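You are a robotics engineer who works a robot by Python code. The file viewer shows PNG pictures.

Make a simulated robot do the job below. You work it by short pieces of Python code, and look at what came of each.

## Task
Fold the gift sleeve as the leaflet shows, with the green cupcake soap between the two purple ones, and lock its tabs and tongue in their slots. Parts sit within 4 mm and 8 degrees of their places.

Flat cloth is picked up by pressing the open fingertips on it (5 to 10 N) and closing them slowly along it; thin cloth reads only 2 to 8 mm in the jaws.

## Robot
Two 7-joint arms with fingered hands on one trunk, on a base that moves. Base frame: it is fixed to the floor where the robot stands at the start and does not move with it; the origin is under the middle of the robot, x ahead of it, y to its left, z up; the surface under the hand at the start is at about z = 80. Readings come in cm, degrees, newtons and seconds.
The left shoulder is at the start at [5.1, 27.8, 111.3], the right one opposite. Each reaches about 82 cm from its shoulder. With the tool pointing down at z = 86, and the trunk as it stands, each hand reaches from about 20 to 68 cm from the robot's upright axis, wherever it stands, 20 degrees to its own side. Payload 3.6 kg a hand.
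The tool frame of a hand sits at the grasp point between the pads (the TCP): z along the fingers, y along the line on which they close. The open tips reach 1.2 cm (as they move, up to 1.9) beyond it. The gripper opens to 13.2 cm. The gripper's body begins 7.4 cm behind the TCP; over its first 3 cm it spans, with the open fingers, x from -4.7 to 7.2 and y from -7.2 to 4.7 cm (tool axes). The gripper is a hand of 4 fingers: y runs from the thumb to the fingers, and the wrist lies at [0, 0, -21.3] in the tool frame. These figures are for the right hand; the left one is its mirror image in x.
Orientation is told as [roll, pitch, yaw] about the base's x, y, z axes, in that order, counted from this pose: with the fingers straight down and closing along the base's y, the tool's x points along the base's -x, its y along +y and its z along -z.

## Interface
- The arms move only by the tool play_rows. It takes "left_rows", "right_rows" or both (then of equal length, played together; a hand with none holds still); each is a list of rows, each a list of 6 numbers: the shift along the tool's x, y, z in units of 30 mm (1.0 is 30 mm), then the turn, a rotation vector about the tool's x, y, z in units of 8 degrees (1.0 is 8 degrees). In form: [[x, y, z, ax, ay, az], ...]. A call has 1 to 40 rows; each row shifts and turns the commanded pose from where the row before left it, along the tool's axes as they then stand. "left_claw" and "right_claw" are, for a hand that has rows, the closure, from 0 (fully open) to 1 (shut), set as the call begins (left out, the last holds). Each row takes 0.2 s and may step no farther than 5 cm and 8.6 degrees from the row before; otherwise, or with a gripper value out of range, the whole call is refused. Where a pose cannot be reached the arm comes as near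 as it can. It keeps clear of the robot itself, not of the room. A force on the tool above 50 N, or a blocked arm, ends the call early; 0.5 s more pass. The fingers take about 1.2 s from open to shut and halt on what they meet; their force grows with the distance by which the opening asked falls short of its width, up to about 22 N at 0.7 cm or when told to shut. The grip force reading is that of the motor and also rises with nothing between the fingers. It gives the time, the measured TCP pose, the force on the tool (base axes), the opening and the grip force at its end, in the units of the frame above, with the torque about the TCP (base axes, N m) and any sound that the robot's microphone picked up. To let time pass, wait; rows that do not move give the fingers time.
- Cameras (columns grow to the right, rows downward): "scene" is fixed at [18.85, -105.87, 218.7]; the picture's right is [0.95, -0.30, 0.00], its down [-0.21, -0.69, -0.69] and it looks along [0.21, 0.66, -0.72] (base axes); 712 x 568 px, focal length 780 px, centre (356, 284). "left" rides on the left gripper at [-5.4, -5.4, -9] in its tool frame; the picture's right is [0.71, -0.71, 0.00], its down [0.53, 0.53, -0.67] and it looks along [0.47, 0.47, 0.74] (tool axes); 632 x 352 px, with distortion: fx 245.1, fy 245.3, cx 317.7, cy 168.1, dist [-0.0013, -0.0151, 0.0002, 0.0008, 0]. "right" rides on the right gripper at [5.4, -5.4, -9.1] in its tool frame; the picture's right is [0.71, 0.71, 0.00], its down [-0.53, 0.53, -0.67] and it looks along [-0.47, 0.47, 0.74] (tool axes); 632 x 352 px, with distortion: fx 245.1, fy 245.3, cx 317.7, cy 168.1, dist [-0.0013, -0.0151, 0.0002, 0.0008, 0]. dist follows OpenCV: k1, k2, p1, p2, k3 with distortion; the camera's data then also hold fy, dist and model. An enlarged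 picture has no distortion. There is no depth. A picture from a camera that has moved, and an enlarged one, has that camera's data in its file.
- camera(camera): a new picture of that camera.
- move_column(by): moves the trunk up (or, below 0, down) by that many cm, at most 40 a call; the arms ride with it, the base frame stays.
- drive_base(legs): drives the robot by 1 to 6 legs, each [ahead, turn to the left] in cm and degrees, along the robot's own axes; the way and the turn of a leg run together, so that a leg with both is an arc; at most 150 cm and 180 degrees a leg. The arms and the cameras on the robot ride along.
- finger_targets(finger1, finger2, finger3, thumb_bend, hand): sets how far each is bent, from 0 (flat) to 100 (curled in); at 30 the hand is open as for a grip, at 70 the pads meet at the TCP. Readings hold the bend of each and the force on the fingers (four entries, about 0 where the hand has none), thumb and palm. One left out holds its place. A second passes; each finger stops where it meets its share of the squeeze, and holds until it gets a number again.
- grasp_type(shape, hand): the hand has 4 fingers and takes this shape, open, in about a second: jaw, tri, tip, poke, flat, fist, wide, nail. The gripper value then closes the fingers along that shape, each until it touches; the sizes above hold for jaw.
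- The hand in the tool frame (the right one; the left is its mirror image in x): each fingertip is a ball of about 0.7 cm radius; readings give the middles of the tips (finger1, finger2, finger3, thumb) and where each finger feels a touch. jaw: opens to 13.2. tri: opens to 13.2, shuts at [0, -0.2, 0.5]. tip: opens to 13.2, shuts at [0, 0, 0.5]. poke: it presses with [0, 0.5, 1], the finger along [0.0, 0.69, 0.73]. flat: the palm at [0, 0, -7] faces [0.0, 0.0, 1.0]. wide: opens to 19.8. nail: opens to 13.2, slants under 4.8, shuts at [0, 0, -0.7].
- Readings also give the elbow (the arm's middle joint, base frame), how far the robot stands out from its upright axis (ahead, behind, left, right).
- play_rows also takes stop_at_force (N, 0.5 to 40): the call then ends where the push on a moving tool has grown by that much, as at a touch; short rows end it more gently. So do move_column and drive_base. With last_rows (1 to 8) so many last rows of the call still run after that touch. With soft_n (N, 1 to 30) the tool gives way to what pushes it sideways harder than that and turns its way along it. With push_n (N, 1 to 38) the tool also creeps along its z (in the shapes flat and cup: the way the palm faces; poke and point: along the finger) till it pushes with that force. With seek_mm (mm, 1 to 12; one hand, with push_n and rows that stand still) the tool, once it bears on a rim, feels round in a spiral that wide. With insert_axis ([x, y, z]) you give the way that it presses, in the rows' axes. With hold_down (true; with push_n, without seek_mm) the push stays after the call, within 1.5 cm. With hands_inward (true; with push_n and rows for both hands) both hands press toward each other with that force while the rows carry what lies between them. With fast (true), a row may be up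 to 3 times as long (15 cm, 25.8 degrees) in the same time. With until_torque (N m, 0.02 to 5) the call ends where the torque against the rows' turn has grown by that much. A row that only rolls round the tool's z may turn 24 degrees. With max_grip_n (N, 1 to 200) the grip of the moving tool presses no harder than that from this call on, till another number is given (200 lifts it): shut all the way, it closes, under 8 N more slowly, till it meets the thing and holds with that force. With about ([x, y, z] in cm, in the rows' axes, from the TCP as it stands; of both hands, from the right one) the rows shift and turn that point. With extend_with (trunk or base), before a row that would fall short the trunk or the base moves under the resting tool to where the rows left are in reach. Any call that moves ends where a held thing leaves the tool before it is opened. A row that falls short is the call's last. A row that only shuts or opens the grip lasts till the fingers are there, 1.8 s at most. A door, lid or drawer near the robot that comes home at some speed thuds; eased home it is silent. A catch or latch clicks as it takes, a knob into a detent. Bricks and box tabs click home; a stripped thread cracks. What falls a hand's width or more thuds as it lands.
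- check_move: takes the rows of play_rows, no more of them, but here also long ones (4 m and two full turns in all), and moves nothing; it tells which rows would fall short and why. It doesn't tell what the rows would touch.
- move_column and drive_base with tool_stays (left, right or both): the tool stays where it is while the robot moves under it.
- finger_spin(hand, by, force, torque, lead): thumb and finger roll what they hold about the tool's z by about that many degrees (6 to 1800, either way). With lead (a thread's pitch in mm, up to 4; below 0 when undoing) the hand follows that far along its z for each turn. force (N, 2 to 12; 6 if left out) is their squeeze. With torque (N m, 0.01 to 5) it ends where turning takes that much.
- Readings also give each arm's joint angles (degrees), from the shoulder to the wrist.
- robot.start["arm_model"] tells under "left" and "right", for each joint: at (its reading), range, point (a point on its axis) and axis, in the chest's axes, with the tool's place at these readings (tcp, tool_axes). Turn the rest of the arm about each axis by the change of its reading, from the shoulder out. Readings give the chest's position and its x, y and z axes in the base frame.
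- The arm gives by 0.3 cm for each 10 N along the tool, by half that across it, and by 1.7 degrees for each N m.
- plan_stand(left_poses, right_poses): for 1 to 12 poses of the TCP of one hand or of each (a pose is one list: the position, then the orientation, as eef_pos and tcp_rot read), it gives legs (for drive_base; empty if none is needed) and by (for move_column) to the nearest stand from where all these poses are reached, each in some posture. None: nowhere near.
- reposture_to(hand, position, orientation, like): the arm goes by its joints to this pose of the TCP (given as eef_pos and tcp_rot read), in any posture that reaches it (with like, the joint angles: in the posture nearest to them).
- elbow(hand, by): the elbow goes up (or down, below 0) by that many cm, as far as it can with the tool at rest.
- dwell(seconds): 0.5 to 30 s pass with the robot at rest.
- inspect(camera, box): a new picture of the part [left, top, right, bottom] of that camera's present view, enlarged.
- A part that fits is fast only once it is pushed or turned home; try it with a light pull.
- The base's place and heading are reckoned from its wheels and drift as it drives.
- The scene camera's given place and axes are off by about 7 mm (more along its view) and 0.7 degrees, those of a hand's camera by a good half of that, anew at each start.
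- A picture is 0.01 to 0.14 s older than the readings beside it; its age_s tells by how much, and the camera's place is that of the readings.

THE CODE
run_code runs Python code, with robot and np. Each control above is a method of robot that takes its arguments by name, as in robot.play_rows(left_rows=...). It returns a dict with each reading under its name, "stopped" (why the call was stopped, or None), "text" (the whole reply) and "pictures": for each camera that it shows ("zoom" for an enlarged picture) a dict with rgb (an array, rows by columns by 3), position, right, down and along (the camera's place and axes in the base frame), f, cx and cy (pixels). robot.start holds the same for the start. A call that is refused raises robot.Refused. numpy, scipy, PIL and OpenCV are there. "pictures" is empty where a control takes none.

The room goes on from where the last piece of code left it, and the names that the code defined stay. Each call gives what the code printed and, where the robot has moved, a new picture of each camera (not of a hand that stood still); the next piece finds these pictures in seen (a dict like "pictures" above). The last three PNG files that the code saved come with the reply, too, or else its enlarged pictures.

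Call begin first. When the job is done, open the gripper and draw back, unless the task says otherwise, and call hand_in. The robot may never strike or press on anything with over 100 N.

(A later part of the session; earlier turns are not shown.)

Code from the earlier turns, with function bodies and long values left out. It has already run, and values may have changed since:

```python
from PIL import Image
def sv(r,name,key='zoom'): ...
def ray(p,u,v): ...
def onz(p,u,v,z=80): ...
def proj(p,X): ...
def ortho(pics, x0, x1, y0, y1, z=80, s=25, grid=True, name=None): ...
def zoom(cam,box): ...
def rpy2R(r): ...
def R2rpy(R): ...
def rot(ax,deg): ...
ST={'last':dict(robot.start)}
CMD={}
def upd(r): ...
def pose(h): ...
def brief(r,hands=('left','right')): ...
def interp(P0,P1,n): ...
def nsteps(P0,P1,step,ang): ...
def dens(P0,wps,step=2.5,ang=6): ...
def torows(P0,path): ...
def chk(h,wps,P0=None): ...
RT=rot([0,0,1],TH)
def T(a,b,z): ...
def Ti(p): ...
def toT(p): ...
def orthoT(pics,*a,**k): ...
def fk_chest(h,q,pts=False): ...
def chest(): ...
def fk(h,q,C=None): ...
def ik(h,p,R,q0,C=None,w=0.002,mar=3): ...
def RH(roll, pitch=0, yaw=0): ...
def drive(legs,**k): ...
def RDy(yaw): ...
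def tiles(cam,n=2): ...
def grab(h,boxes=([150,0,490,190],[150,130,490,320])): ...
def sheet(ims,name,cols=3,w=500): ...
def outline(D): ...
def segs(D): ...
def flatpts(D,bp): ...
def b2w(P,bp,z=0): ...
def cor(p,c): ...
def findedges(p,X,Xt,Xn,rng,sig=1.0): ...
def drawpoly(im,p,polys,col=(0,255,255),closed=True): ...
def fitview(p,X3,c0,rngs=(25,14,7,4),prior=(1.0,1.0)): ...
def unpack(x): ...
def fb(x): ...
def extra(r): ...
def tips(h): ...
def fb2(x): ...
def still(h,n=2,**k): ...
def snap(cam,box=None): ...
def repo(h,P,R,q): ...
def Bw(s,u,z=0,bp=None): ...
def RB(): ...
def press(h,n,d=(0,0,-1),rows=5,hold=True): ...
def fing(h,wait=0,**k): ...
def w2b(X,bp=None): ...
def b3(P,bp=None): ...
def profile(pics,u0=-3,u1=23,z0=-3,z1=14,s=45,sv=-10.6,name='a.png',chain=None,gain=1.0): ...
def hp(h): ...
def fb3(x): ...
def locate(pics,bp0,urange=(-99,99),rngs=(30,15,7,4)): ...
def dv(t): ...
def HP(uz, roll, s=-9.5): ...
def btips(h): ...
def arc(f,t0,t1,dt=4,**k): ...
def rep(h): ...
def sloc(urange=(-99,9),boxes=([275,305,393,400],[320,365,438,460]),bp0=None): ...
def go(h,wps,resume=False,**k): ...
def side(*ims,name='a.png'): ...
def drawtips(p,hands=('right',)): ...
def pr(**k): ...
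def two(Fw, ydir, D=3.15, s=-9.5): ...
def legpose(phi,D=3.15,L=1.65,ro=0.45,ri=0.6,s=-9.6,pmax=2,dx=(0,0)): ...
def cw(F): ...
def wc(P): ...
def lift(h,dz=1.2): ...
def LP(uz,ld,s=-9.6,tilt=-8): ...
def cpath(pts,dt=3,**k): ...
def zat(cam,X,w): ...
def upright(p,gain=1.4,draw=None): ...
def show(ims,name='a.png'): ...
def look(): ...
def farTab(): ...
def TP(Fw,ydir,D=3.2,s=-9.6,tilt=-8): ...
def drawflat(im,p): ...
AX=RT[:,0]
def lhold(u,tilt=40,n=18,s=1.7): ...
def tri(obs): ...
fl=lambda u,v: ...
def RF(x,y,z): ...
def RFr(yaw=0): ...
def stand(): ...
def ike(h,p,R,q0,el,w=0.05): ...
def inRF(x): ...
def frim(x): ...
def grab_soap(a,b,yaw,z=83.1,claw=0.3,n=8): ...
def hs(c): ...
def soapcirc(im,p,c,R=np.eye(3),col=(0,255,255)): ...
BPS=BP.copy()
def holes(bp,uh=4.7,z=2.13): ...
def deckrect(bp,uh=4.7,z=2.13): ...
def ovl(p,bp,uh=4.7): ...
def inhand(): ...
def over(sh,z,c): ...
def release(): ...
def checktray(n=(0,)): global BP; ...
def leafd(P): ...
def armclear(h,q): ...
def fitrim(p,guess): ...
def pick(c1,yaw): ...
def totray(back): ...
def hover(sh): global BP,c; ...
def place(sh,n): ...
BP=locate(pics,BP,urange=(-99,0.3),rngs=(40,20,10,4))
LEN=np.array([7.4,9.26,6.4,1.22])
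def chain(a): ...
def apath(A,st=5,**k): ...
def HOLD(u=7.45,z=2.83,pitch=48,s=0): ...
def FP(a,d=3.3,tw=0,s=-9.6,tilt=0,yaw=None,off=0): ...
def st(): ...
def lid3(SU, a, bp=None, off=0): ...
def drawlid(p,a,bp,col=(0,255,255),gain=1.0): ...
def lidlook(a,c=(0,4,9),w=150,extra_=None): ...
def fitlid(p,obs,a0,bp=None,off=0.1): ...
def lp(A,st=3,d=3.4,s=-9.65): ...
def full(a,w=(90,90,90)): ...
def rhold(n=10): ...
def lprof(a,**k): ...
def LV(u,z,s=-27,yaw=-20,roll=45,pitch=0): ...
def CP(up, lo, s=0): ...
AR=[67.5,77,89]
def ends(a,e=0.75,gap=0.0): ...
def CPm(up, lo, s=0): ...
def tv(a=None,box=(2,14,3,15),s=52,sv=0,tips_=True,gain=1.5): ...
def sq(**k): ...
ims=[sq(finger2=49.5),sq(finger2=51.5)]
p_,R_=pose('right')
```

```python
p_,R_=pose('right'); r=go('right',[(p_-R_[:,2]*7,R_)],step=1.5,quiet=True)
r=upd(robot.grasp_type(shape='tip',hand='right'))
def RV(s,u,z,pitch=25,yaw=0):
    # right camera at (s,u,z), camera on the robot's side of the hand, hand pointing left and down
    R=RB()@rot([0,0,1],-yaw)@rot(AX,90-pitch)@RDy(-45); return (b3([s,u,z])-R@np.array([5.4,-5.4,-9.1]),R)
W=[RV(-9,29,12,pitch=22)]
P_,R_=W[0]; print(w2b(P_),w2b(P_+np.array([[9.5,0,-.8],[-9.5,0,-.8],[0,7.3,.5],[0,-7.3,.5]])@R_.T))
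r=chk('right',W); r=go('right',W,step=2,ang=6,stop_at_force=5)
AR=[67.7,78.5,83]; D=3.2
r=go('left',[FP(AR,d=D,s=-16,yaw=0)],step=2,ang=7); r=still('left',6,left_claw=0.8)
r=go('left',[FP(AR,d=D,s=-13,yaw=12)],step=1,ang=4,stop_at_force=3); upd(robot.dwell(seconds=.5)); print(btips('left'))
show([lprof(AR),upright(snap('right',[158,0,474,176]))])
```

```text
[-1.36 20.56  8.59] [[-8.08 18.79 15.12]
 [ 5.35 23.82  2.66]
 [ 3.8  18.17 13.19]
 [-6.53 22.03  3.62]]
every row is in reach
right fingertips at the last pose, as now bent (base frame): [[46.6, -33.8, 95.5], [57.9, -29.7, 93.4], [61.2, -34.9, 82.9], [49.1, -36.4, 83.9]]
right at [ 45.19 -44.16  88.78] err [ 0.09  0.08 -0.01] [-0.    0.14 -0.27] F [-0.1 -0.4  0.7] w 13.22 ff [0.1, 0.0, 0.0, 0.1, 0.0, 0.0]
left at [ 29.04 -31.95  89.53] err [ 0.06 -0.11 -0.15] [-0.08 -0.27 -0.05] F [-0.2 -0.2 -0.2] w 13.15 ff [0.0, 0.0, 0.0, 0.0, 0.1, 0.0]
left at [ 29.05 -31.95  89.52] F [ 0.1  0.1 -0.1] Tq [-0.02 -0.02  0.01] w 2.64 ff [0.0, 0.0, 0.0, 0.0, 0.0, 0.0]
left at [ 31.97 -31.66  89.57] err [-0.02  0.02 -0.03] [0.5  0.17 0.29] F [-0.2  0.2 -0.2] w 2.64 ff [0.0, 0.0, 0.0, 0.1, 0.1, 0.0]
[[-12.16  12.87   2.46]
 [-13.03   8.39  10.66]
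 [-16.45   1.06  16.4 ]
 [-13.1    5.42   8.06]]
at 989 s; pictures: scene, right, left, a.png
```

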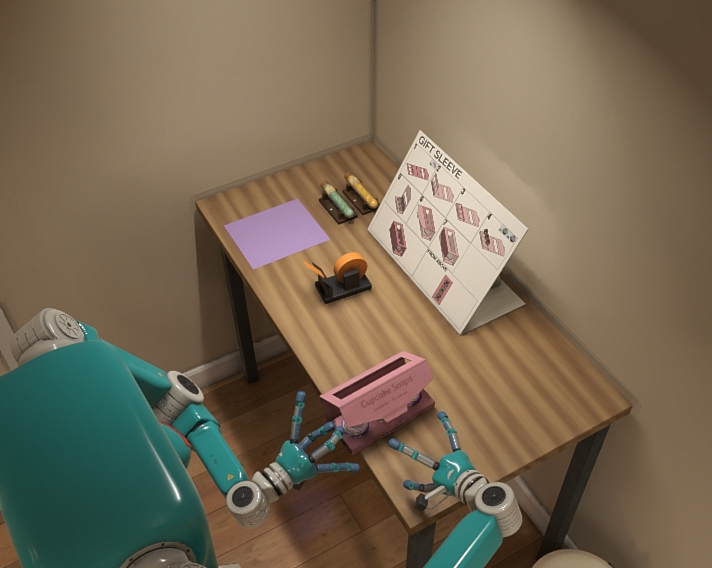

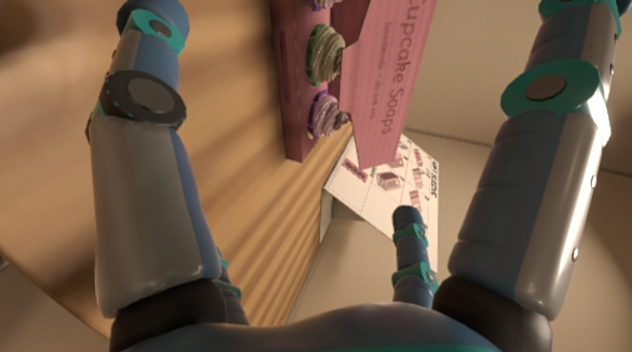

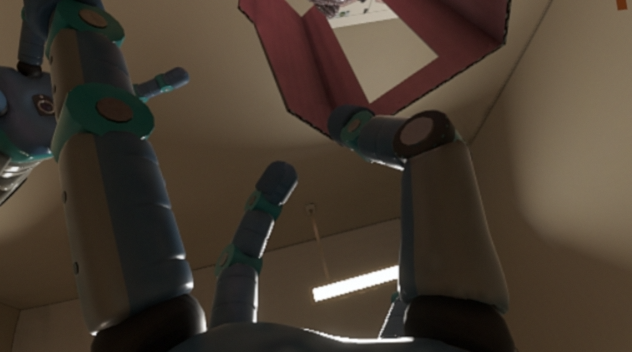

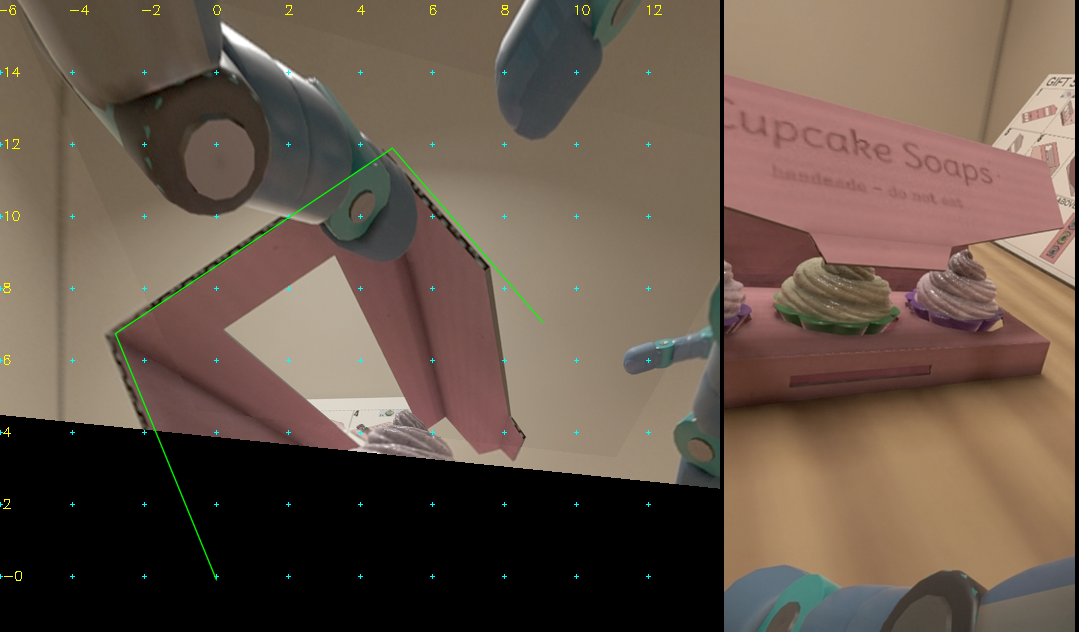

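```python
REST=np.array([67.5,77,88.]); KC=0.2*np.pi/180*100   # N cm per degree
def angs(H7,fd):
    H6=np.array(H7)-LEN[2]*dv(fd); v=H6-np.array([0,-0.1]); L=np.linalg.norm(v)
    a5=180-np.degrees(np.arccos((LEN[0]**2+LEN[1]**2-L*L)/(2*LEN[0]*LEN[1]))); b=np.degrees(np.arccos((LEN[0]**2+L*L-LEN[1]**2)/(2*LEN[0]*L)))
    a4=180-(np.degrees(np.arctan2(v[1],v[0]))+b); return np.array([a4,a5,180-a4-a5-fd])
def statics(a,d):
    M=KC*(np.array(a[:3])-REST); C=chain(a); fd=180-sum(a[:3]); P=C[2]+d*dv(fd)
    # clockwise moment about crease i of force F at P plus clockwise torque t
    A_=np.array([[ (P-C[i])[1],-(P-C[i])[0],1] for i in range(3)]); x=np.linalg.solve(A_,M); return x[:2],x[2]
def FQ(H7,fd,dtw=0,**k):
    a=angs(H7,fd); F,t=statics(a,D); kk=dict(d=D,s=-9.7,yaw=-5,tilt=5); kk.update(k); return FP(a,tw=t/0.43+dtw,**kk)
for H7,fd in [((8.34,3.85),-85),((8.45,3.35),-90),((9.4,2.23),-85),((9.4,2.23),-58),((10.6,0.9),-82),((9.4,0.9),-90)]:
    a=angs(H7,fd); F,t=statics(a,D); print(H7,fd,a.round(1),F.round(2),round(t,1))
r=go('left',[FP(AR,d=D,s=-12.6,yaw=16),FP(AR,d=D,s=-9.7,yaw=16)],step=0.6,ang=4,stop_at_force=2.5,cmd=True)
r=still('left',8,left_claw=1.0); r=fing('left',wait=0.8,finger1=0,finger3=0)
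r=go('left',[FP(AR,d=D,s=-9.7,yaw=-5,tilt=0)],step=1,ang=3,cmd=True)
def qpath(Q,n=None,**k):
    out=[]
    for a,b in zip(Q[:-1],Q[1:]):
        a=np.array(a,float);b=np.array(b,float); m=n or max(1,int(np.ceil(max(np.linalg.norm((b-a)[:2])/0.3,abs(b-a)[2]/2))))
        for t in np.linspace(0,1,m+1)[1:]:
            x=a+(b-a)*t; out.append(FQ(x[:2],x[2],dtw=x[3] if len(x)>3 else 0,**k))
    return out
C=chain(AR); Q=[(*C[3],180-sum(AR)),(9.0,5.6,-68),(8.45,3.9,-85)]
r=go('left',qpath(Q),step=0.5,ang=3,cmd=True,stop_at_force=4); still('left',4); print(btips('left')[[1,3]])
def rv(H7=None,fd=None,a7=0,w=110):
    p=zat('right',b3([0,9,2.5]),w); im=(255*(p['rgb']/255.)**(1/1.6)).astype(np.uint8)
    if H7 is not None:
        a=list(angs(H7,fd))+[a7]; half=[(10.6,21.06),(3.0,23.06),(2.5,24.28)]
        drawpoly(im,p,[lid3(half+[(-s,d) for s,d in half[::-1]],a,BP,0.1)],closed=False); drawpoly(im,p,[b3([[-10.6,9.25,2.13],[10.6,9.25,2.13]])],(255,255,0),closed=False)
    return np.ascontiguousarray(np.rot90(im,1)),p
im,pR=rv((8.45,3.9),-85)
show([im,lprof(angs((8.45,3.9),-85),u0=0,u1=13,z0=0,z1=12,s=52)])
```

```text
(8.34, 3.85) -85 [ 82.4  78.8 103.8] [0.52 0.74] 7.4
(8.45, 3.35) -90 [ 86.3  78.2 105.4] [0.78 0.85] 8.6
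(9.4, 2.23) -85 [87.5 84.4 93.2] [0.6 0. ] 3.7
(9.4, 2.23) -58 [ 64.5 108.8  64.7] [-0.78 -2.18] -14.0
(10.6, 0.9) -82 [93.5 86.8 81.7] [ 0.73 -0.61] -0.2
(9.4, 0.9) -90 [91.1 88.9 90. ] [ 0.54 -0.37] 2.4
left at [ 35.2  -31.35  89.58] err [-0.09  0.1   0.01] [0.33 0.03 0.22] F [-0.2  0.2  0.1] w 2.64 ff [0.0, 0.0, 0.1, 0.0, 0.1, 0.1]
left at [ 35.2  -31.35  89.58] F [ 0.7  1.1 -0.2] Tq [ 0.02 -0.02 -0.01] w 0.02 ff [0.0, 20.9, 0.0, 0.0, 20.8, 0.0]
left tips [[-9.88, 0.01, -1.1], [-0.09, 0.43, 0.56], [9.7, -0.1, -1.03], [0.08, -0.52, 0.37]] bend [0.0, 71.0, 5.0, 71.0] ff [0.0, 20.8, 0.0, 0.0, 20.9, 0.0]
left at [ 35.16 -31.28  89.79] err [-0.1   0.05  0.08] [ 0.15 -0.12  0.16] F [-0.2 -0.1  0.1] w 8.53 ff [0.0, 21.0, 0.0, 0.1, 21.1, 0.1]
left at [ 35.28 -32.5   87.37] err [-0.08  0.1   0.05] [ 0.08  0.04 -0.12] F [ 1.2 -0.5 -1.3] w 8.53 ff [0.0, 22.0, 0.1, 0.0, 21.5, 0.0]
left at [ 35.28 -32.49  87.34] F [ 0.3 -0.3  0.9] Tq [-0.07 -0.1   0.01] w 8.53 ff [0.0, 22.0, 0.0, 0.0, 21.6, 0.1]
[[-9.8   8.35  7.  ]
 [-9.94  7.58  7.31]]
at 1004 s; pictures: scene, left, a.png
```

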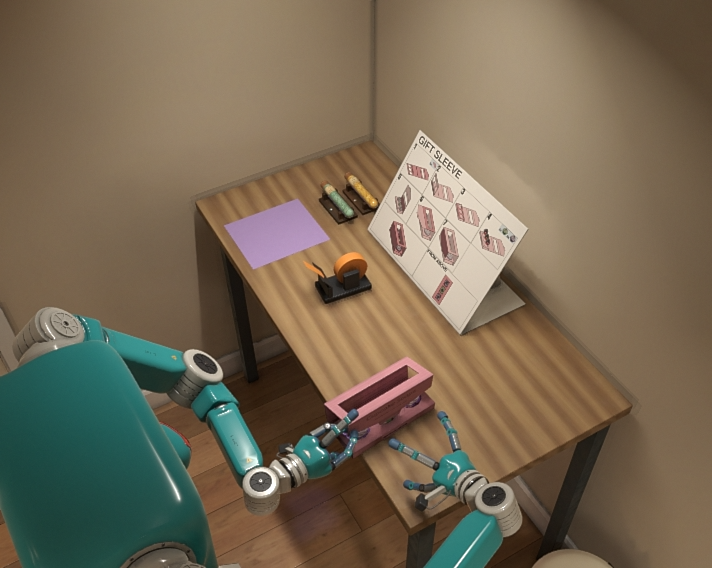

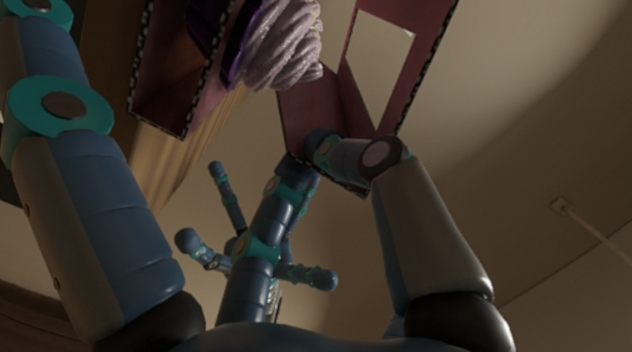

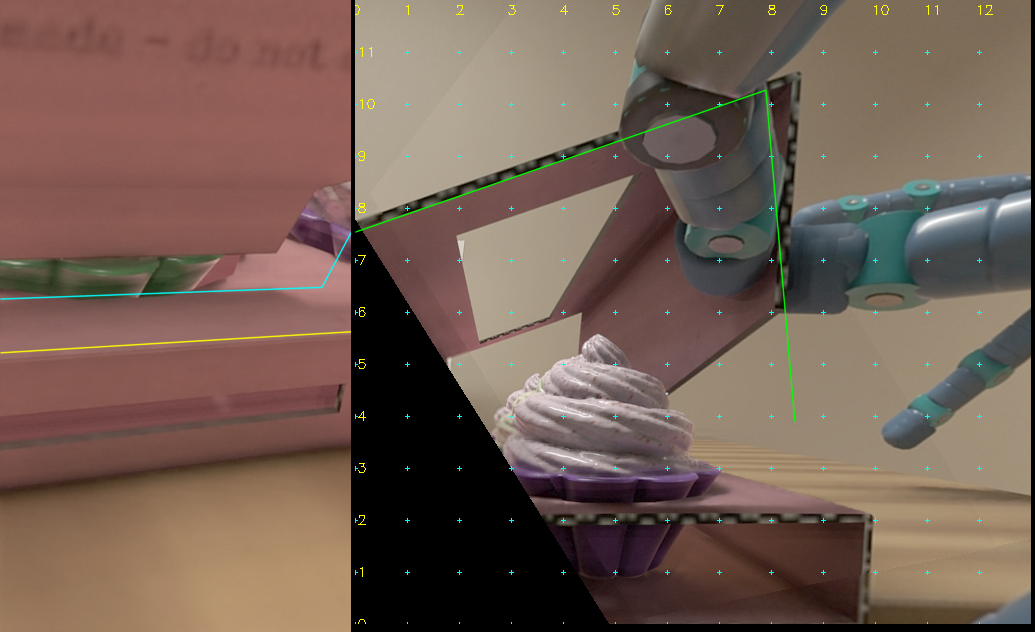

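```python
def twf(t): return np.sign(t)*max(0,abs(t)-5.5)/0.25+t*0.3
def FQ(H7,fd,dtw=0,**k):
    a=angs(H7,fd); F,t=statics(a,D); kk=dict(d=D,s=-9.75,yaw=-5,tilt=5); kk.update(k); return FP(a,tw=twf(t)+dtw,**kk)
r=go('left',[FQ((9.3,5.2),-72)],step=0.4,ang=2,cmd=True); still('left',4); upd(robot.dwell(seconds=.5))
pR=snap('right',[230,0,410,176]); pS=zat('scene',b3([0,5,4]),130)
def trayov(p,bp,gain=1.6):
    im=(255*(p['rgb']/255.)**(1/gain)).astype(np.uint8)
    drawpoly(im,p,[b3([[-10.6,9.25,2.13],[10.6,9.25,2.13],[10.6,9.25,-0.2],[-10.6,9.25,-0.2]],bp),b3([[-3.15,9.25,.6],[3.15,9.25,.6],[3.15,9.25,1.15],[-3.15,9.25,1.15]],bp)]); return im
show([trayov(pR,BP),trayov(pS,BPS)],'a.png')
Image.fromarray(profile(hp('left'),u0=-3,u1=13,z0=-1,z1=12,s=52,chain=chain(angs((9.3,5.2),-72))[:4],gain=1.6,name=None)).save('b.png')
```

```text
left at [ 35.24 -32.69  88.53] err [-0.08  0.04  0.04] [ 0.36 -0.04 -0.01] F [-0.1  0.1 -0.4] w 8.53 ff [0.0, 21.7, 0.0, 0.0, 21.6, 0.1]
left at [ 35.24 -32.68  88.53] F [-0.1 -0.3 -0.5] Tq [ 0.   -0.07  0.02] w 8.53 ff [0.0, 21.6, 0.0, 0.0, 21.7, 0.0]
at 1008 s; pictures: scene, left, a.png, b.png
```

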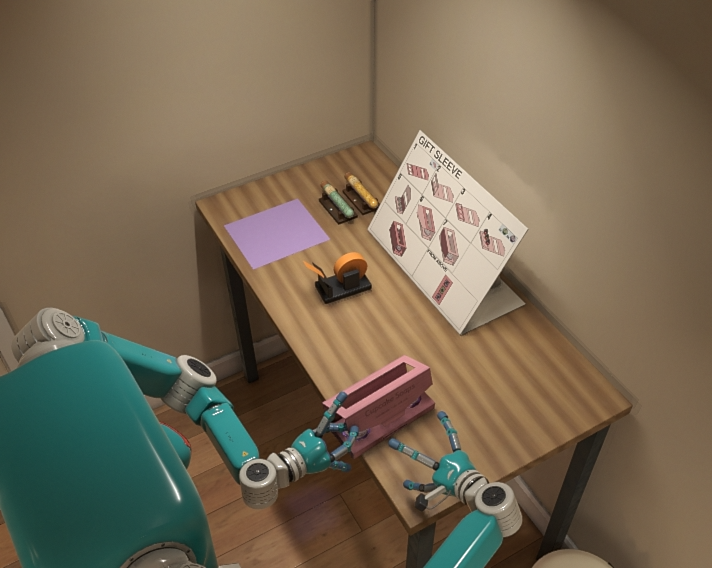

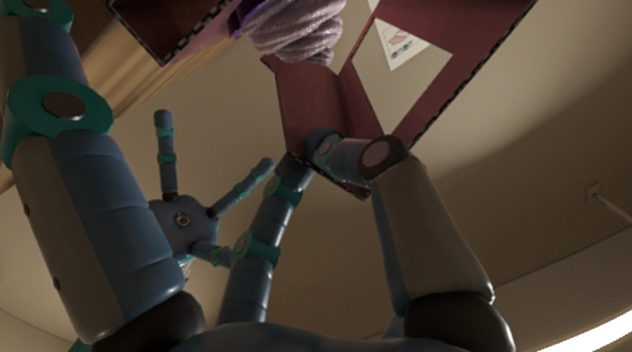

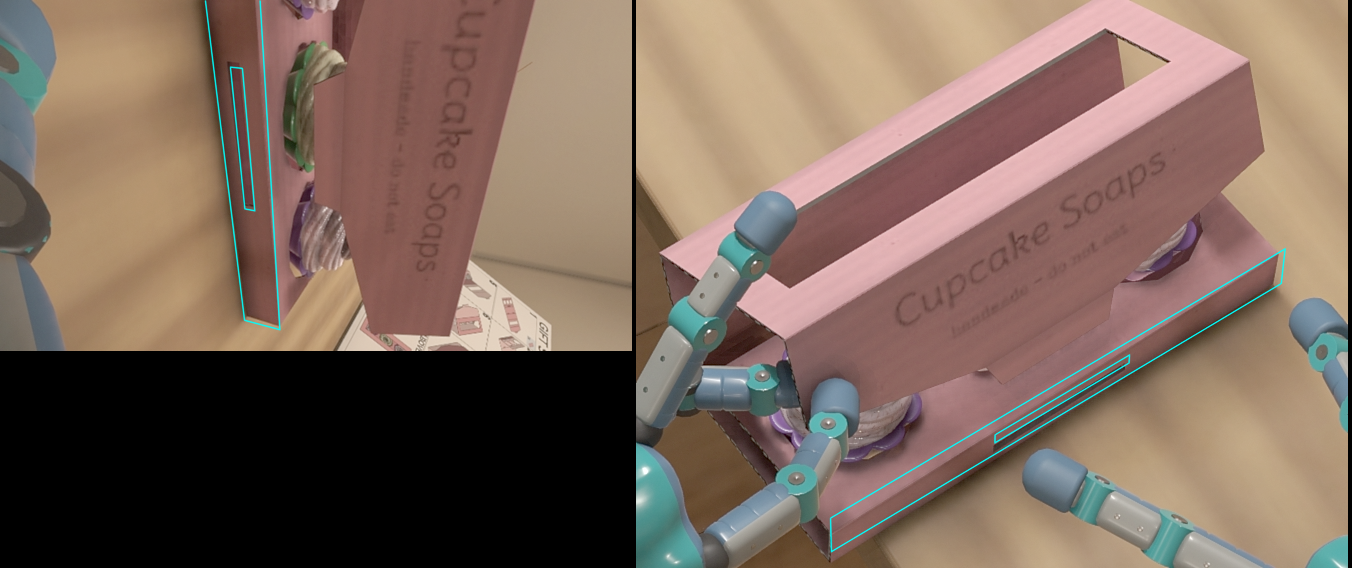

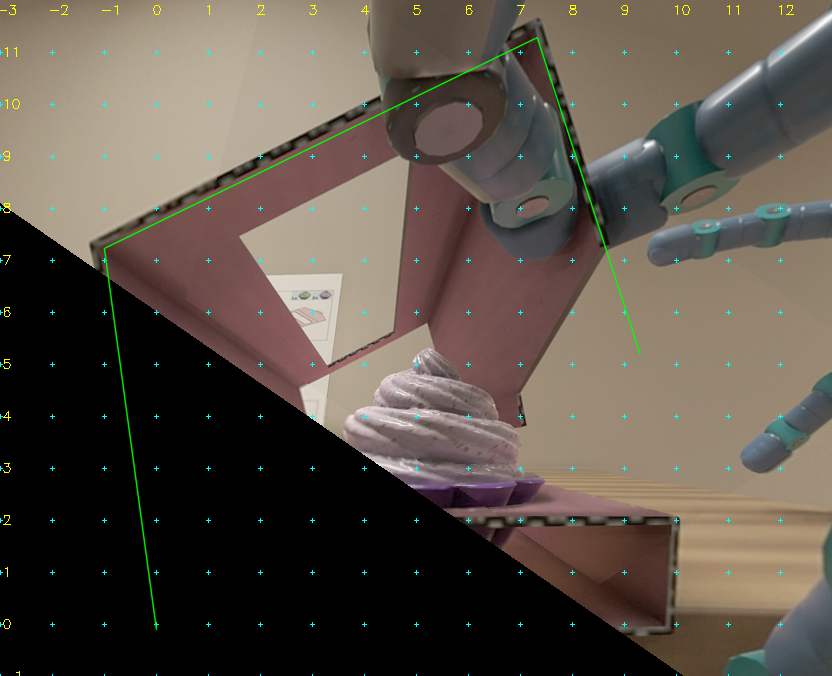

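```python
def shiftbp(bp,ds,du,dy,about=(0,4.7)):
    bp=np.array(bp,float); c=Ti(b3([about[0]+ds,about[1]+du,0],bp)); n=bp.copy(); n[3]+=dy
    n[:2]+=(c-Ti(b3([about[0],about[1],0],n)))[:2]; return n
BP=shiftbp(BP,-0.35,0.27,1.55,about=(0,9.2)); BPS=shiftbp(BPS,-0.22,0.12,1.4,about=(0,9.2)); print(BP,BPS)
print(btips('left')[[1,3]])
show([trayov(pR,BP),trayov(pS,BPS)],'a.png')
Image.fromarray(profile(hp('left'),u0=-3,u1=13,z0=-1,z1=12,s=52,chain=chain(angs((8.7,5.2),-73))[:4],gain=1.6,name=None)).save('b.png')
```

```text
[ 44.33 -23.95  80.2    5.9 ] [ 44.93 -23.41  80.2    5.63]
[[-9.47  8.04  8.3 ]
 [-9.59  7.21  8.28]]
at 1008 s; pictures: a.png, b.png
```

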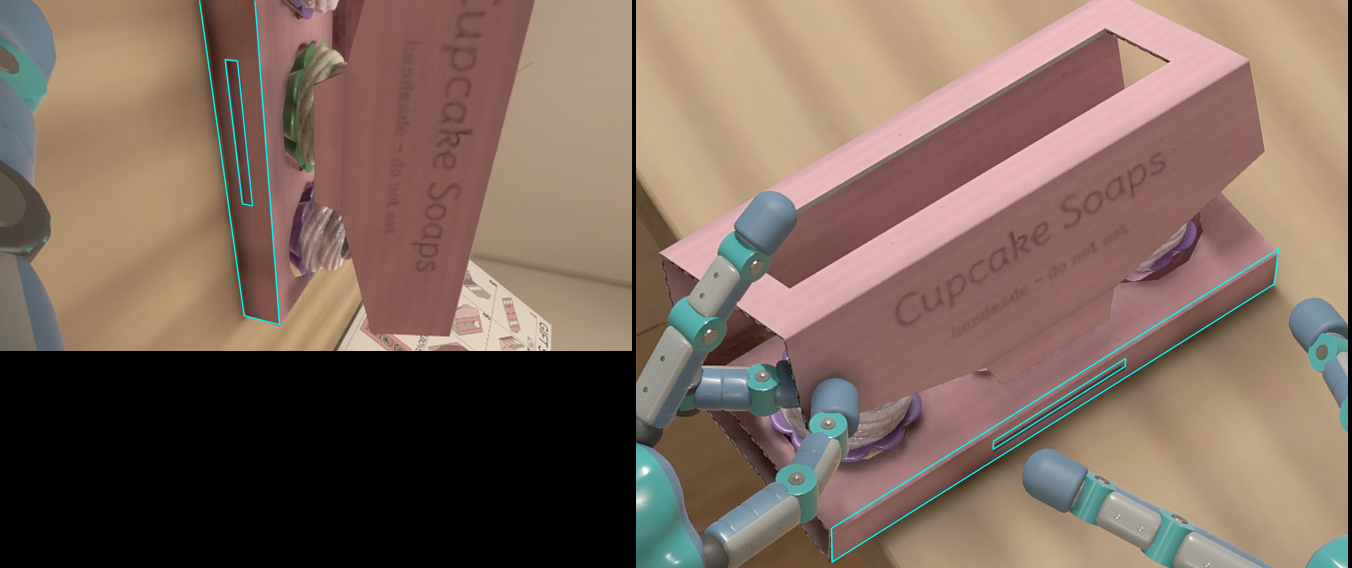

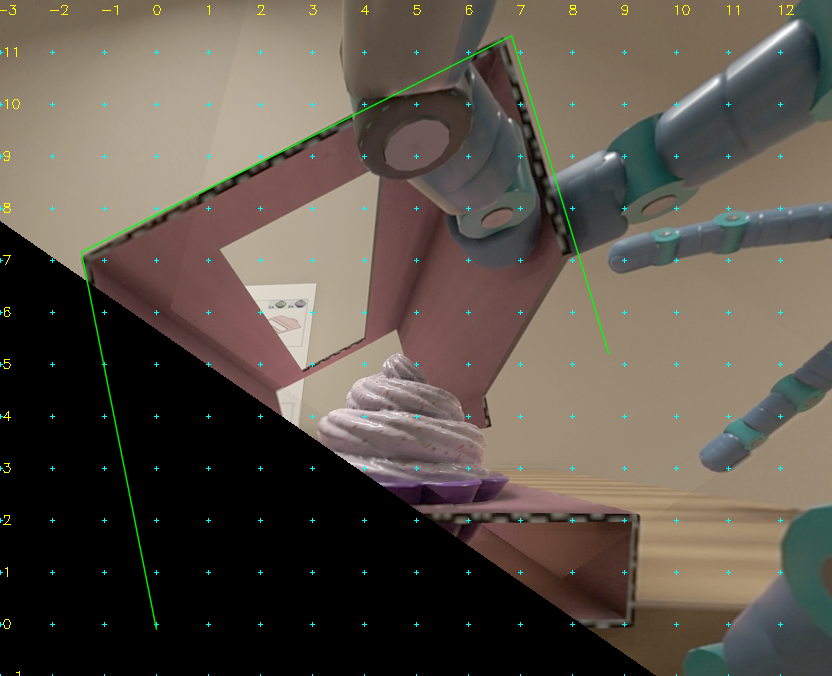

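```python
D=3.1
for H7,fd in [((8.47,5.1),-74),((8.3,3.7),-78),((8.3,3.35),-78),((8.3,3.35),-80)]:
    a=angs(H7,fd); F,t=statics(a,D); print(H7,fd,a.round(1),F.round(2),round(t,1))
S0=-9.52
r=go('left',[FQ((8.47,5.1),-74,s=S0,dtw=-1)]+qpath([(8.47,5.1,-74,-1),(8.35,3.7,-78,-1)],s=S0),step=0.3,ang=2,cmd=True,stop_at_force=3); still('left',5); print(btips('left')[[1,3]])
def rv(H7=None,fd=None,a7=0,w=150):
    p=zat('right',b3([0,9,2.5]),w); im=(255*(p['rgb']/255.)**(1/1.6)).astype(np.uint8)
    return np.ascontiguousarray(np.rot90(im,1)),p
def lprof2(a=None): return profile(hp('left'),u0=-2,u1=12,z0=-1,z1=12,s=48,chain=None if a is None else chain(a),gain=1.6,name=None)
im,pR=rv(); show([im,lprof2(angs((8.35,3.7),-78)),zat('scene',b3([0,9,2.5]),70)['rgb']])
```

```text
(8.47, 5.1) -74 [ 77.6  75.9 100.4] [0.38 0.76] 6.1
(8.3, 3.7) -78 [75.7 86.1 96.2] [-0.03 -0.05] 2.7
(8.3, 3.35) -78 [74.9 89.  94.1] [-0.15 -0.28] 1.5
(8.3, 3.35) -80 [76.6 87.4 96. ] [-0.04 -0.1 ] 2.6
left at [ 35.14 -32.5   87.24] err [-0.02  0.13  0.06] [ 0.15  0.04 -0.07] F [-0.2 -0.9 -0.2] w 8.53 ff [0.1, 21.5, 0.1, 0.0, 21.3, 0.0]
left at [ 35.13 -32.48  87.24] F [-0.6 -0.2 -0.8] Tq [ 0.01 -0.08  0.01] w 8.53 ff [0.0, 21.6, 0.0, 0.1, 21.2, 0.1]
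[[-9.55  7.82  7.02]
 [-9.69  6.99  6.97]]
at 1011 s; pictures: scene, left, a.png
```

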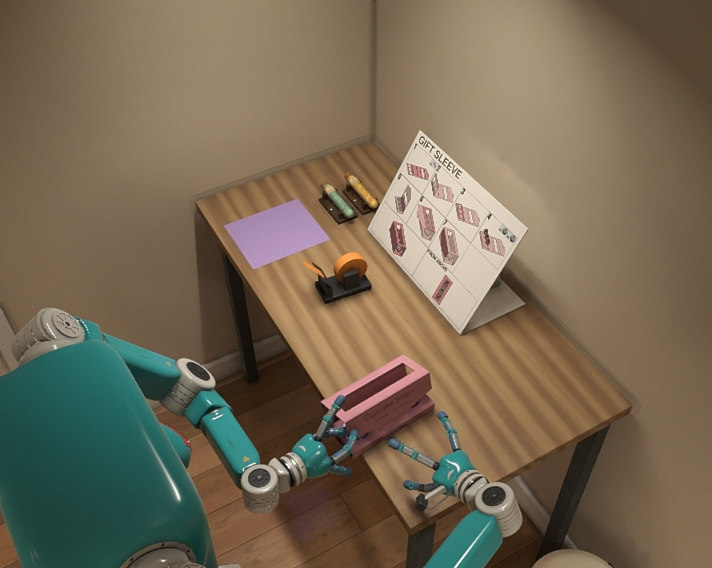

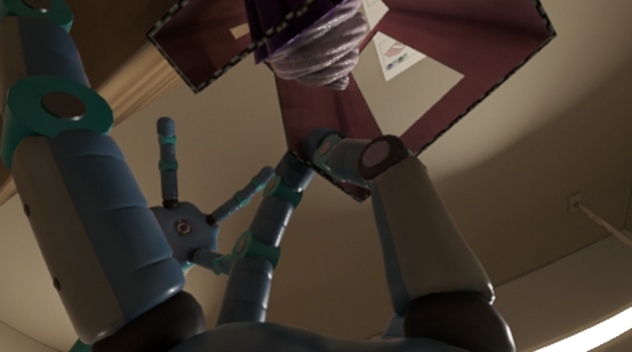

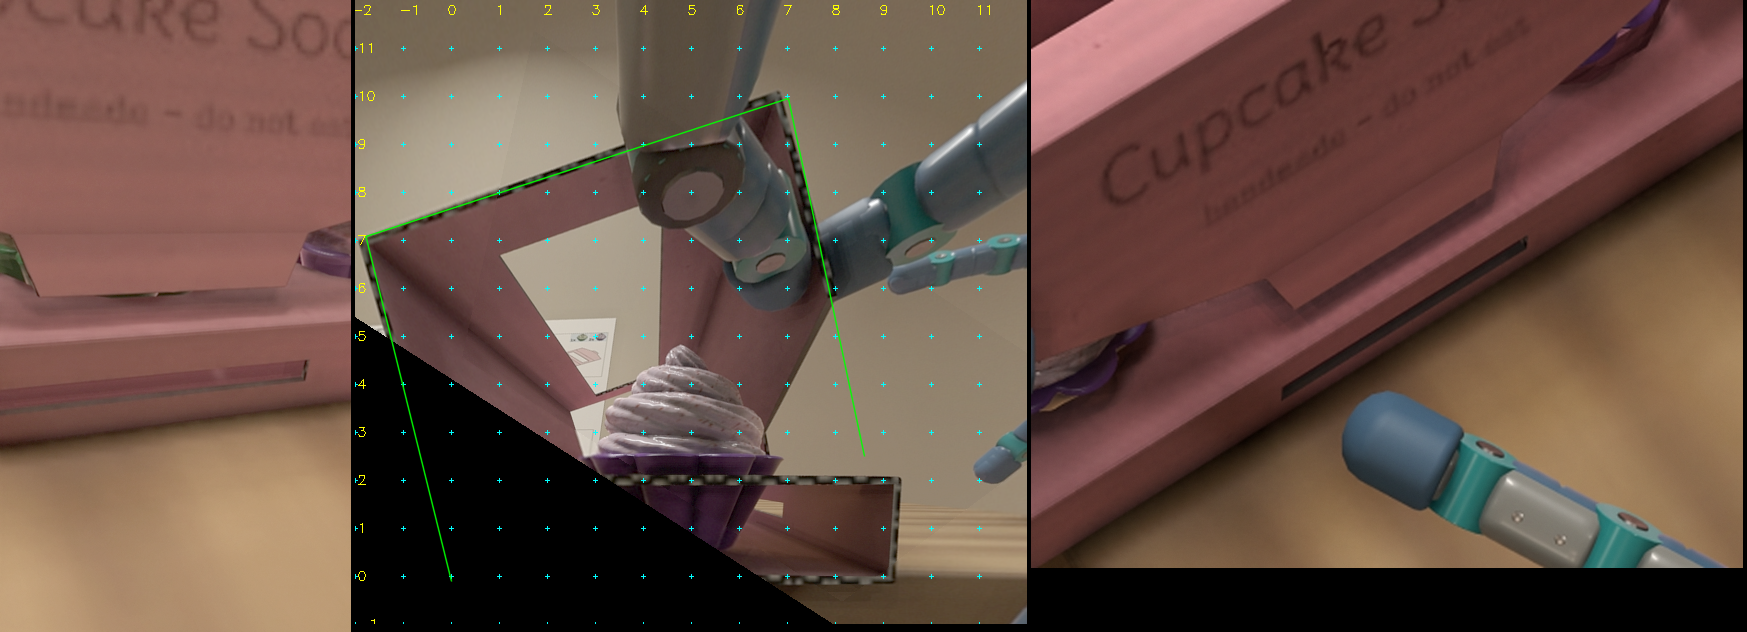

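```python
r=go('left',[FQ((8.33,3.7),-78,s=S0,dtw=2.5)],step=0.3,ang=2,cmd=True,quiet=True)
P0_,R0_=CMD['left']
r=go('left',[(P0_+T(0,0,-0.9),R0_)],step=0.1,cmd=True,stop_at_force=2.5); still('left',5); print(btips('left')[[1,3]].mean(0))
r=press('left',5,rows=6,hold=False); print(btips('left')[[1,3]].mean(0))
im,pR=rv(); show([im,lprof2(angs((8.2,3.35),-78)),zat('scene',b3([0,9,2.5]),70)['rgb']])
```

```text
STOPPED: stopped in row 9 (left hand): the force on the tool changed by as much as was asked; the commanded pose now lies on the row's line, as far along as the tool got
left p [41.3, -24.25, 86.64] rot [57.2, 79.9, -100.0] F [0.4, 0.0, 3.2] w 8.53 ff [0.0, 21.8, 0.0, 0.0, 20.8, 0.0]
  > left joints allow a turn about the tool's z of: [210.0, -90.0]
  > stopped in row 9 (left hand): the force on the tool changed by as much as was asked; the commanded pose now lies on the row's line, as far along as the tool got
left at [ 35.13 -32.55  86.64] err [-0.02  0.07  0.36] [ 0.2  -0.21 -0.11] F [ 0.4 -0.1  3.2] w 8.53 ff [0.0, 21.8, 0.0, 0.0, 20.8, 0.0]
  > stopped in row 9 (left hand): the force on the tool changed by as much as was asked; the commanded pose now lies on the row's line, as far along as the tool got
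left at [ 35.12 -32.54  86.64] F [ 0.9 -0.1  2.7] Tq [ 0.01 -0.02  0.01] w 8.53 ff [0.0, 21.8, 0.1, 0.0, 20.9, 0.1]
[-9.64  7.46  6.41]
left at [ 35.12 -32.55  86.6 ] F [-0.2  0.7  4.7] Tq [ 0.04 -0.1   0.  ] w 8.53 ff [0.0, 22.0, 0.1, 0.0, 20.9, 0.1]
[-9.64  7.47  6.37]
at 1016 s; pictures: scene, left, a.png
```

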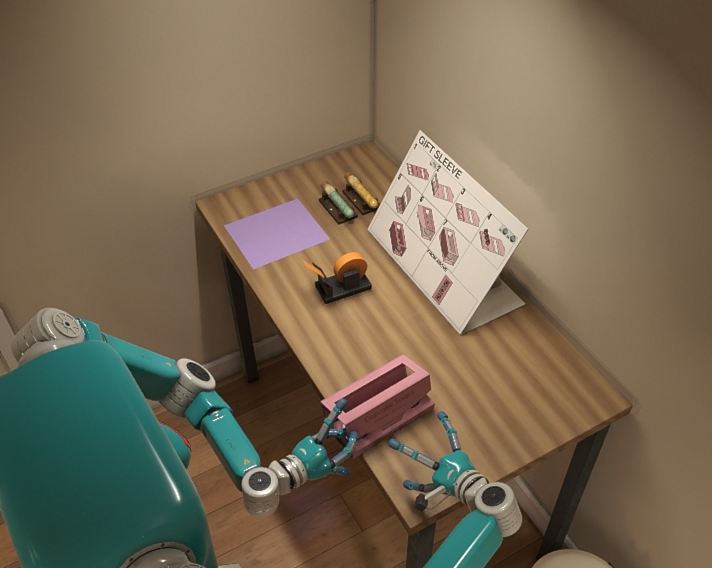

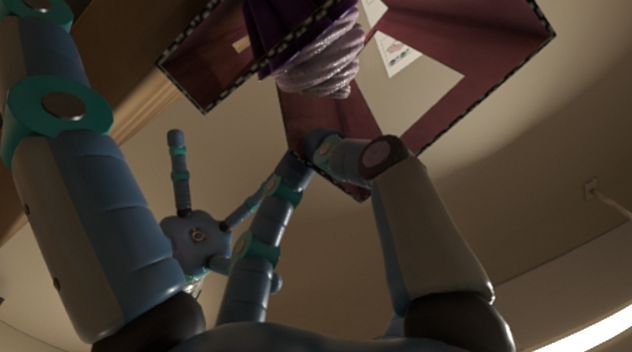

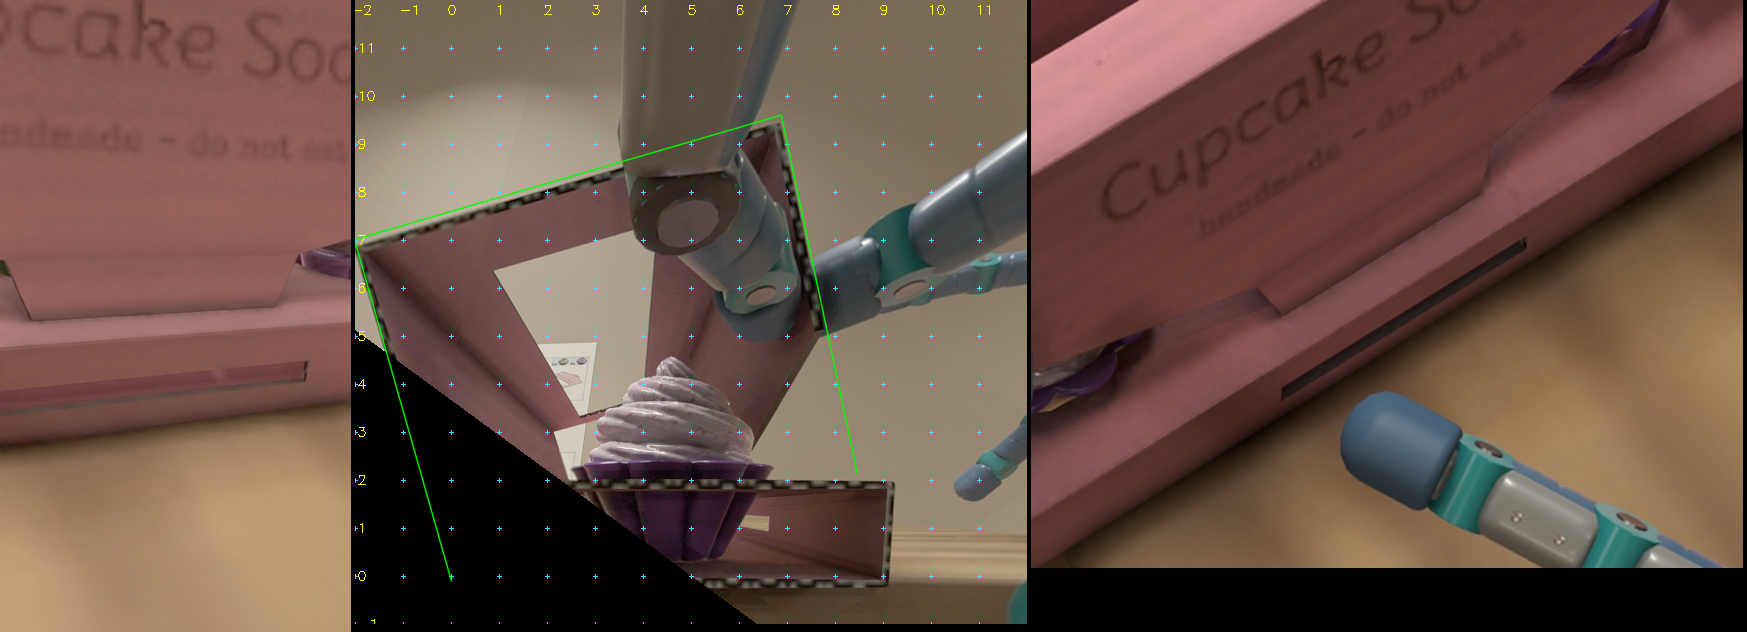

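```python
def PP(uz,hd,s=None,yaw=-5,tilt=5):
    R=RB()@RH(hd)@rot([1,0,0],tilt)@rot([0,1,0],yaw); t=np.array(ST['last']['left_fingertips'])[[1,3]].mean(0)
    return (b3([btips('left')[[1,3]].mean(0)[0] if s is None else s,uz[0],uz[1]])-R@t,R)
def hdir():
    R=pose('left')[1]; x=(RB()@RT).T@(-R[:,0]); return np.degrees(np.arctan2(x[2],-x[1]))
def pin(): return btips('left')[[1,3]].mean(0)
def look(a=None):
    im,pR=rv(); show([im,lprof2(a),zat('scene',b3([0,9,2.5]),70)['rgb'][:,100:620]])
print(pin(),hdir())
r=go('left',[PP((7.9,6.44),-88.5),PP((8.38,6.46),-96)],step=0.12,ang=1.5,resume=True); still('left',6); print(pin(),hdir()); look()
```

```text
[-9.64  7.47  6.37] -81.12635692167257
left at [ 35.2 -33.4  86.6] err [-0.01  0.06 -0.06] [-0.11 -0.12  0.34] F [0.4 1.  4.5] w 8.54 ff [0.0, 21.4, 0.0, 0.1, 22.0, 0.0]
left at [ 35.2  -33.42  86.61] F [-0.  -0.6  5.5] Tq [-0.03 -0.09 -0.01] w 8.54 ff [0.0, 21.8, 0.0, 0.0, 21.7, 0.0]
[-9.66  8.34  6.41] -95.57001661048037
at 1020 s; pictures: scene, left, a.png
```

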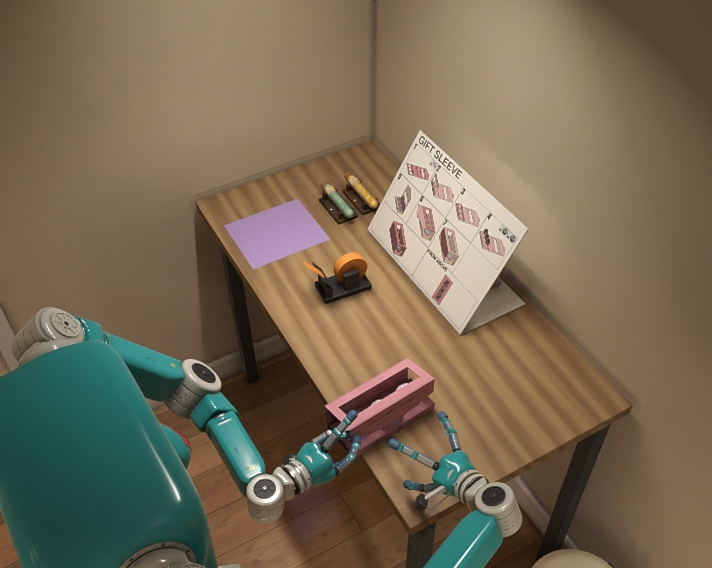

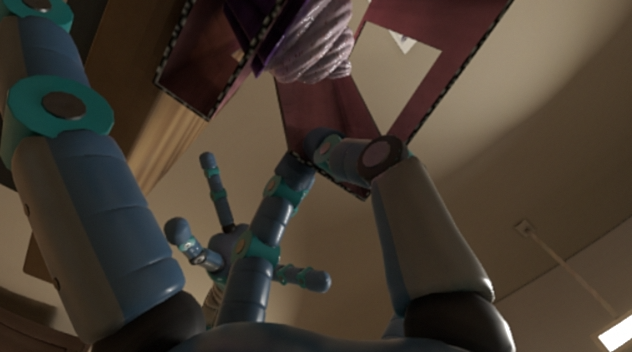

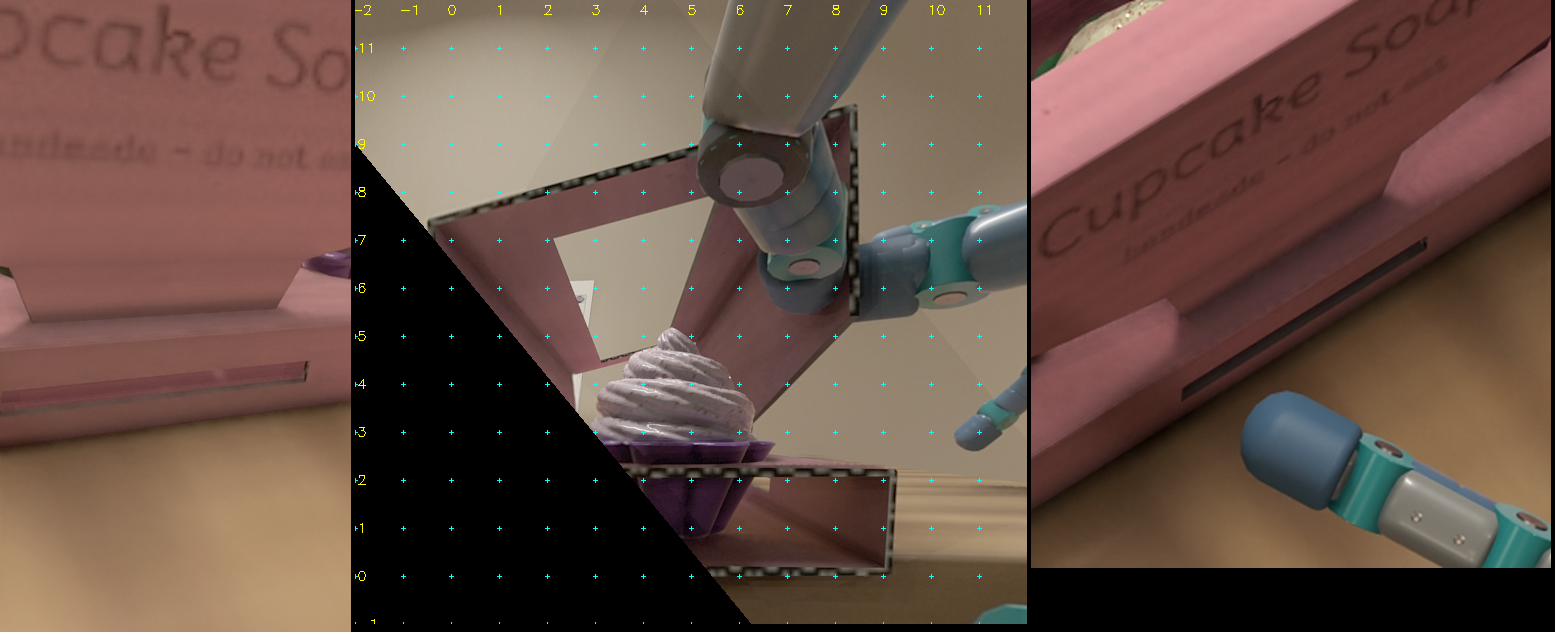

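```python
q=pin()
r=go('left',[PP((q[1]+0.33,q[2]-0.1),-95)],step=0.06,ang=1,resume=True); still('left',6); print(pin(),hdir()); look()
```

```text
left at [ 35.24 -33.68  86.58] err [0.01 0.06 0.07] [ 0.13 -0.04  0.18] F [-0.2  1.1  8.6] w 8.54 ff [0.0, 21.0, 0.0, 0.1, 22.3, 0.0]
left at [ 35.25 -33.72  86.58] F [0.9 0.2 8.4] Tq [ 0.04 -0.09 -0.04] w 8.54 ff [0.0, 21.2, 0.1, 0.1, 22.1, 0.0]
[-9.63  8.64  6.38] -94.67483341380573
at 1023 s; pictures: scene, left, a.png
```

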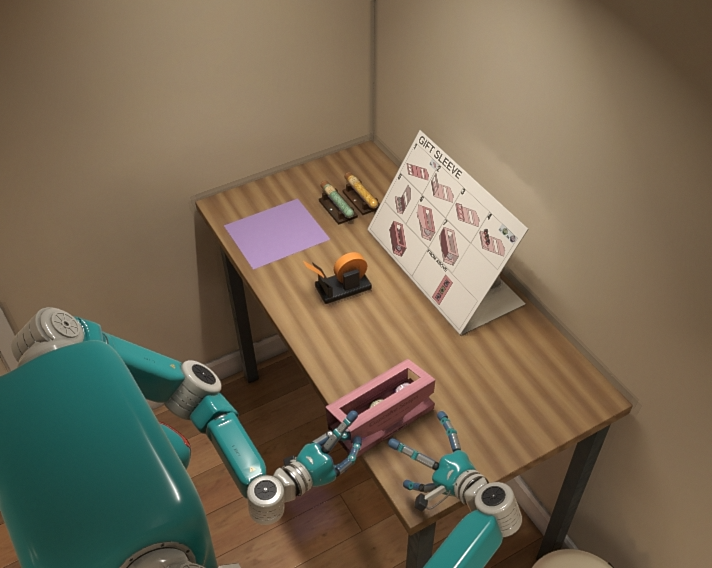

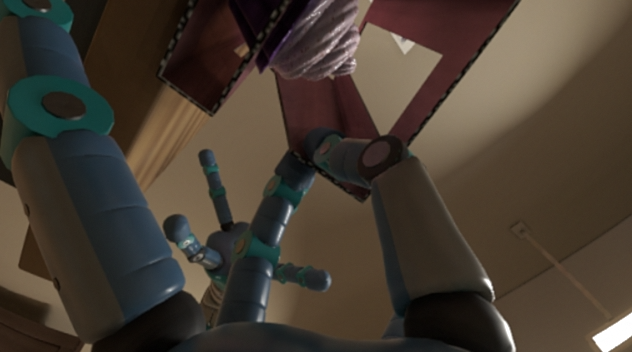

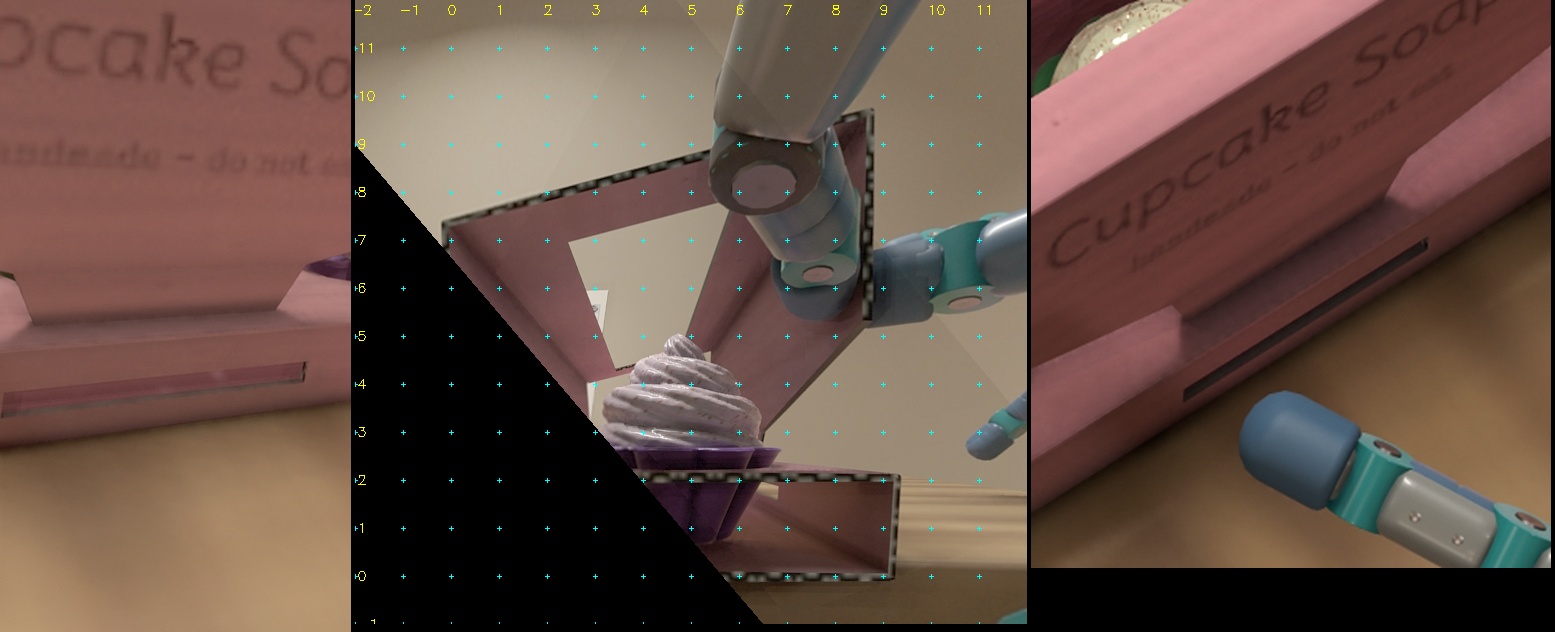

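```python
q=pin()
r=go('left',[PP((q[1]+0.3,q[2]-0.12),-94.5)],step=0.06,ang=1,resume=True); still('left',6); print(pin(),hdir()); look()
```

```text
left at [ 35.29 -34.22  86.65] err [ 0.   -0.2   0.19] [-0.05  0.   -0.29] F [0.6 0.9 8.8] w 8.54 ff [0.0, 21.0, 0.0, 0.0, 22.2, 0.0]
left at [ 35.29 -34.24  86.65] F [-0.   1.2  9.4] Tq [ 0.04 -0.06  0.03] w 8.54 ff [0.1, 21.1, 0.0, 0.1, 22.0, 0.0]
[-9.65  9.16  6.45] -93.96549765537112
at 1026 s; pictures: scene, left, a.png
```

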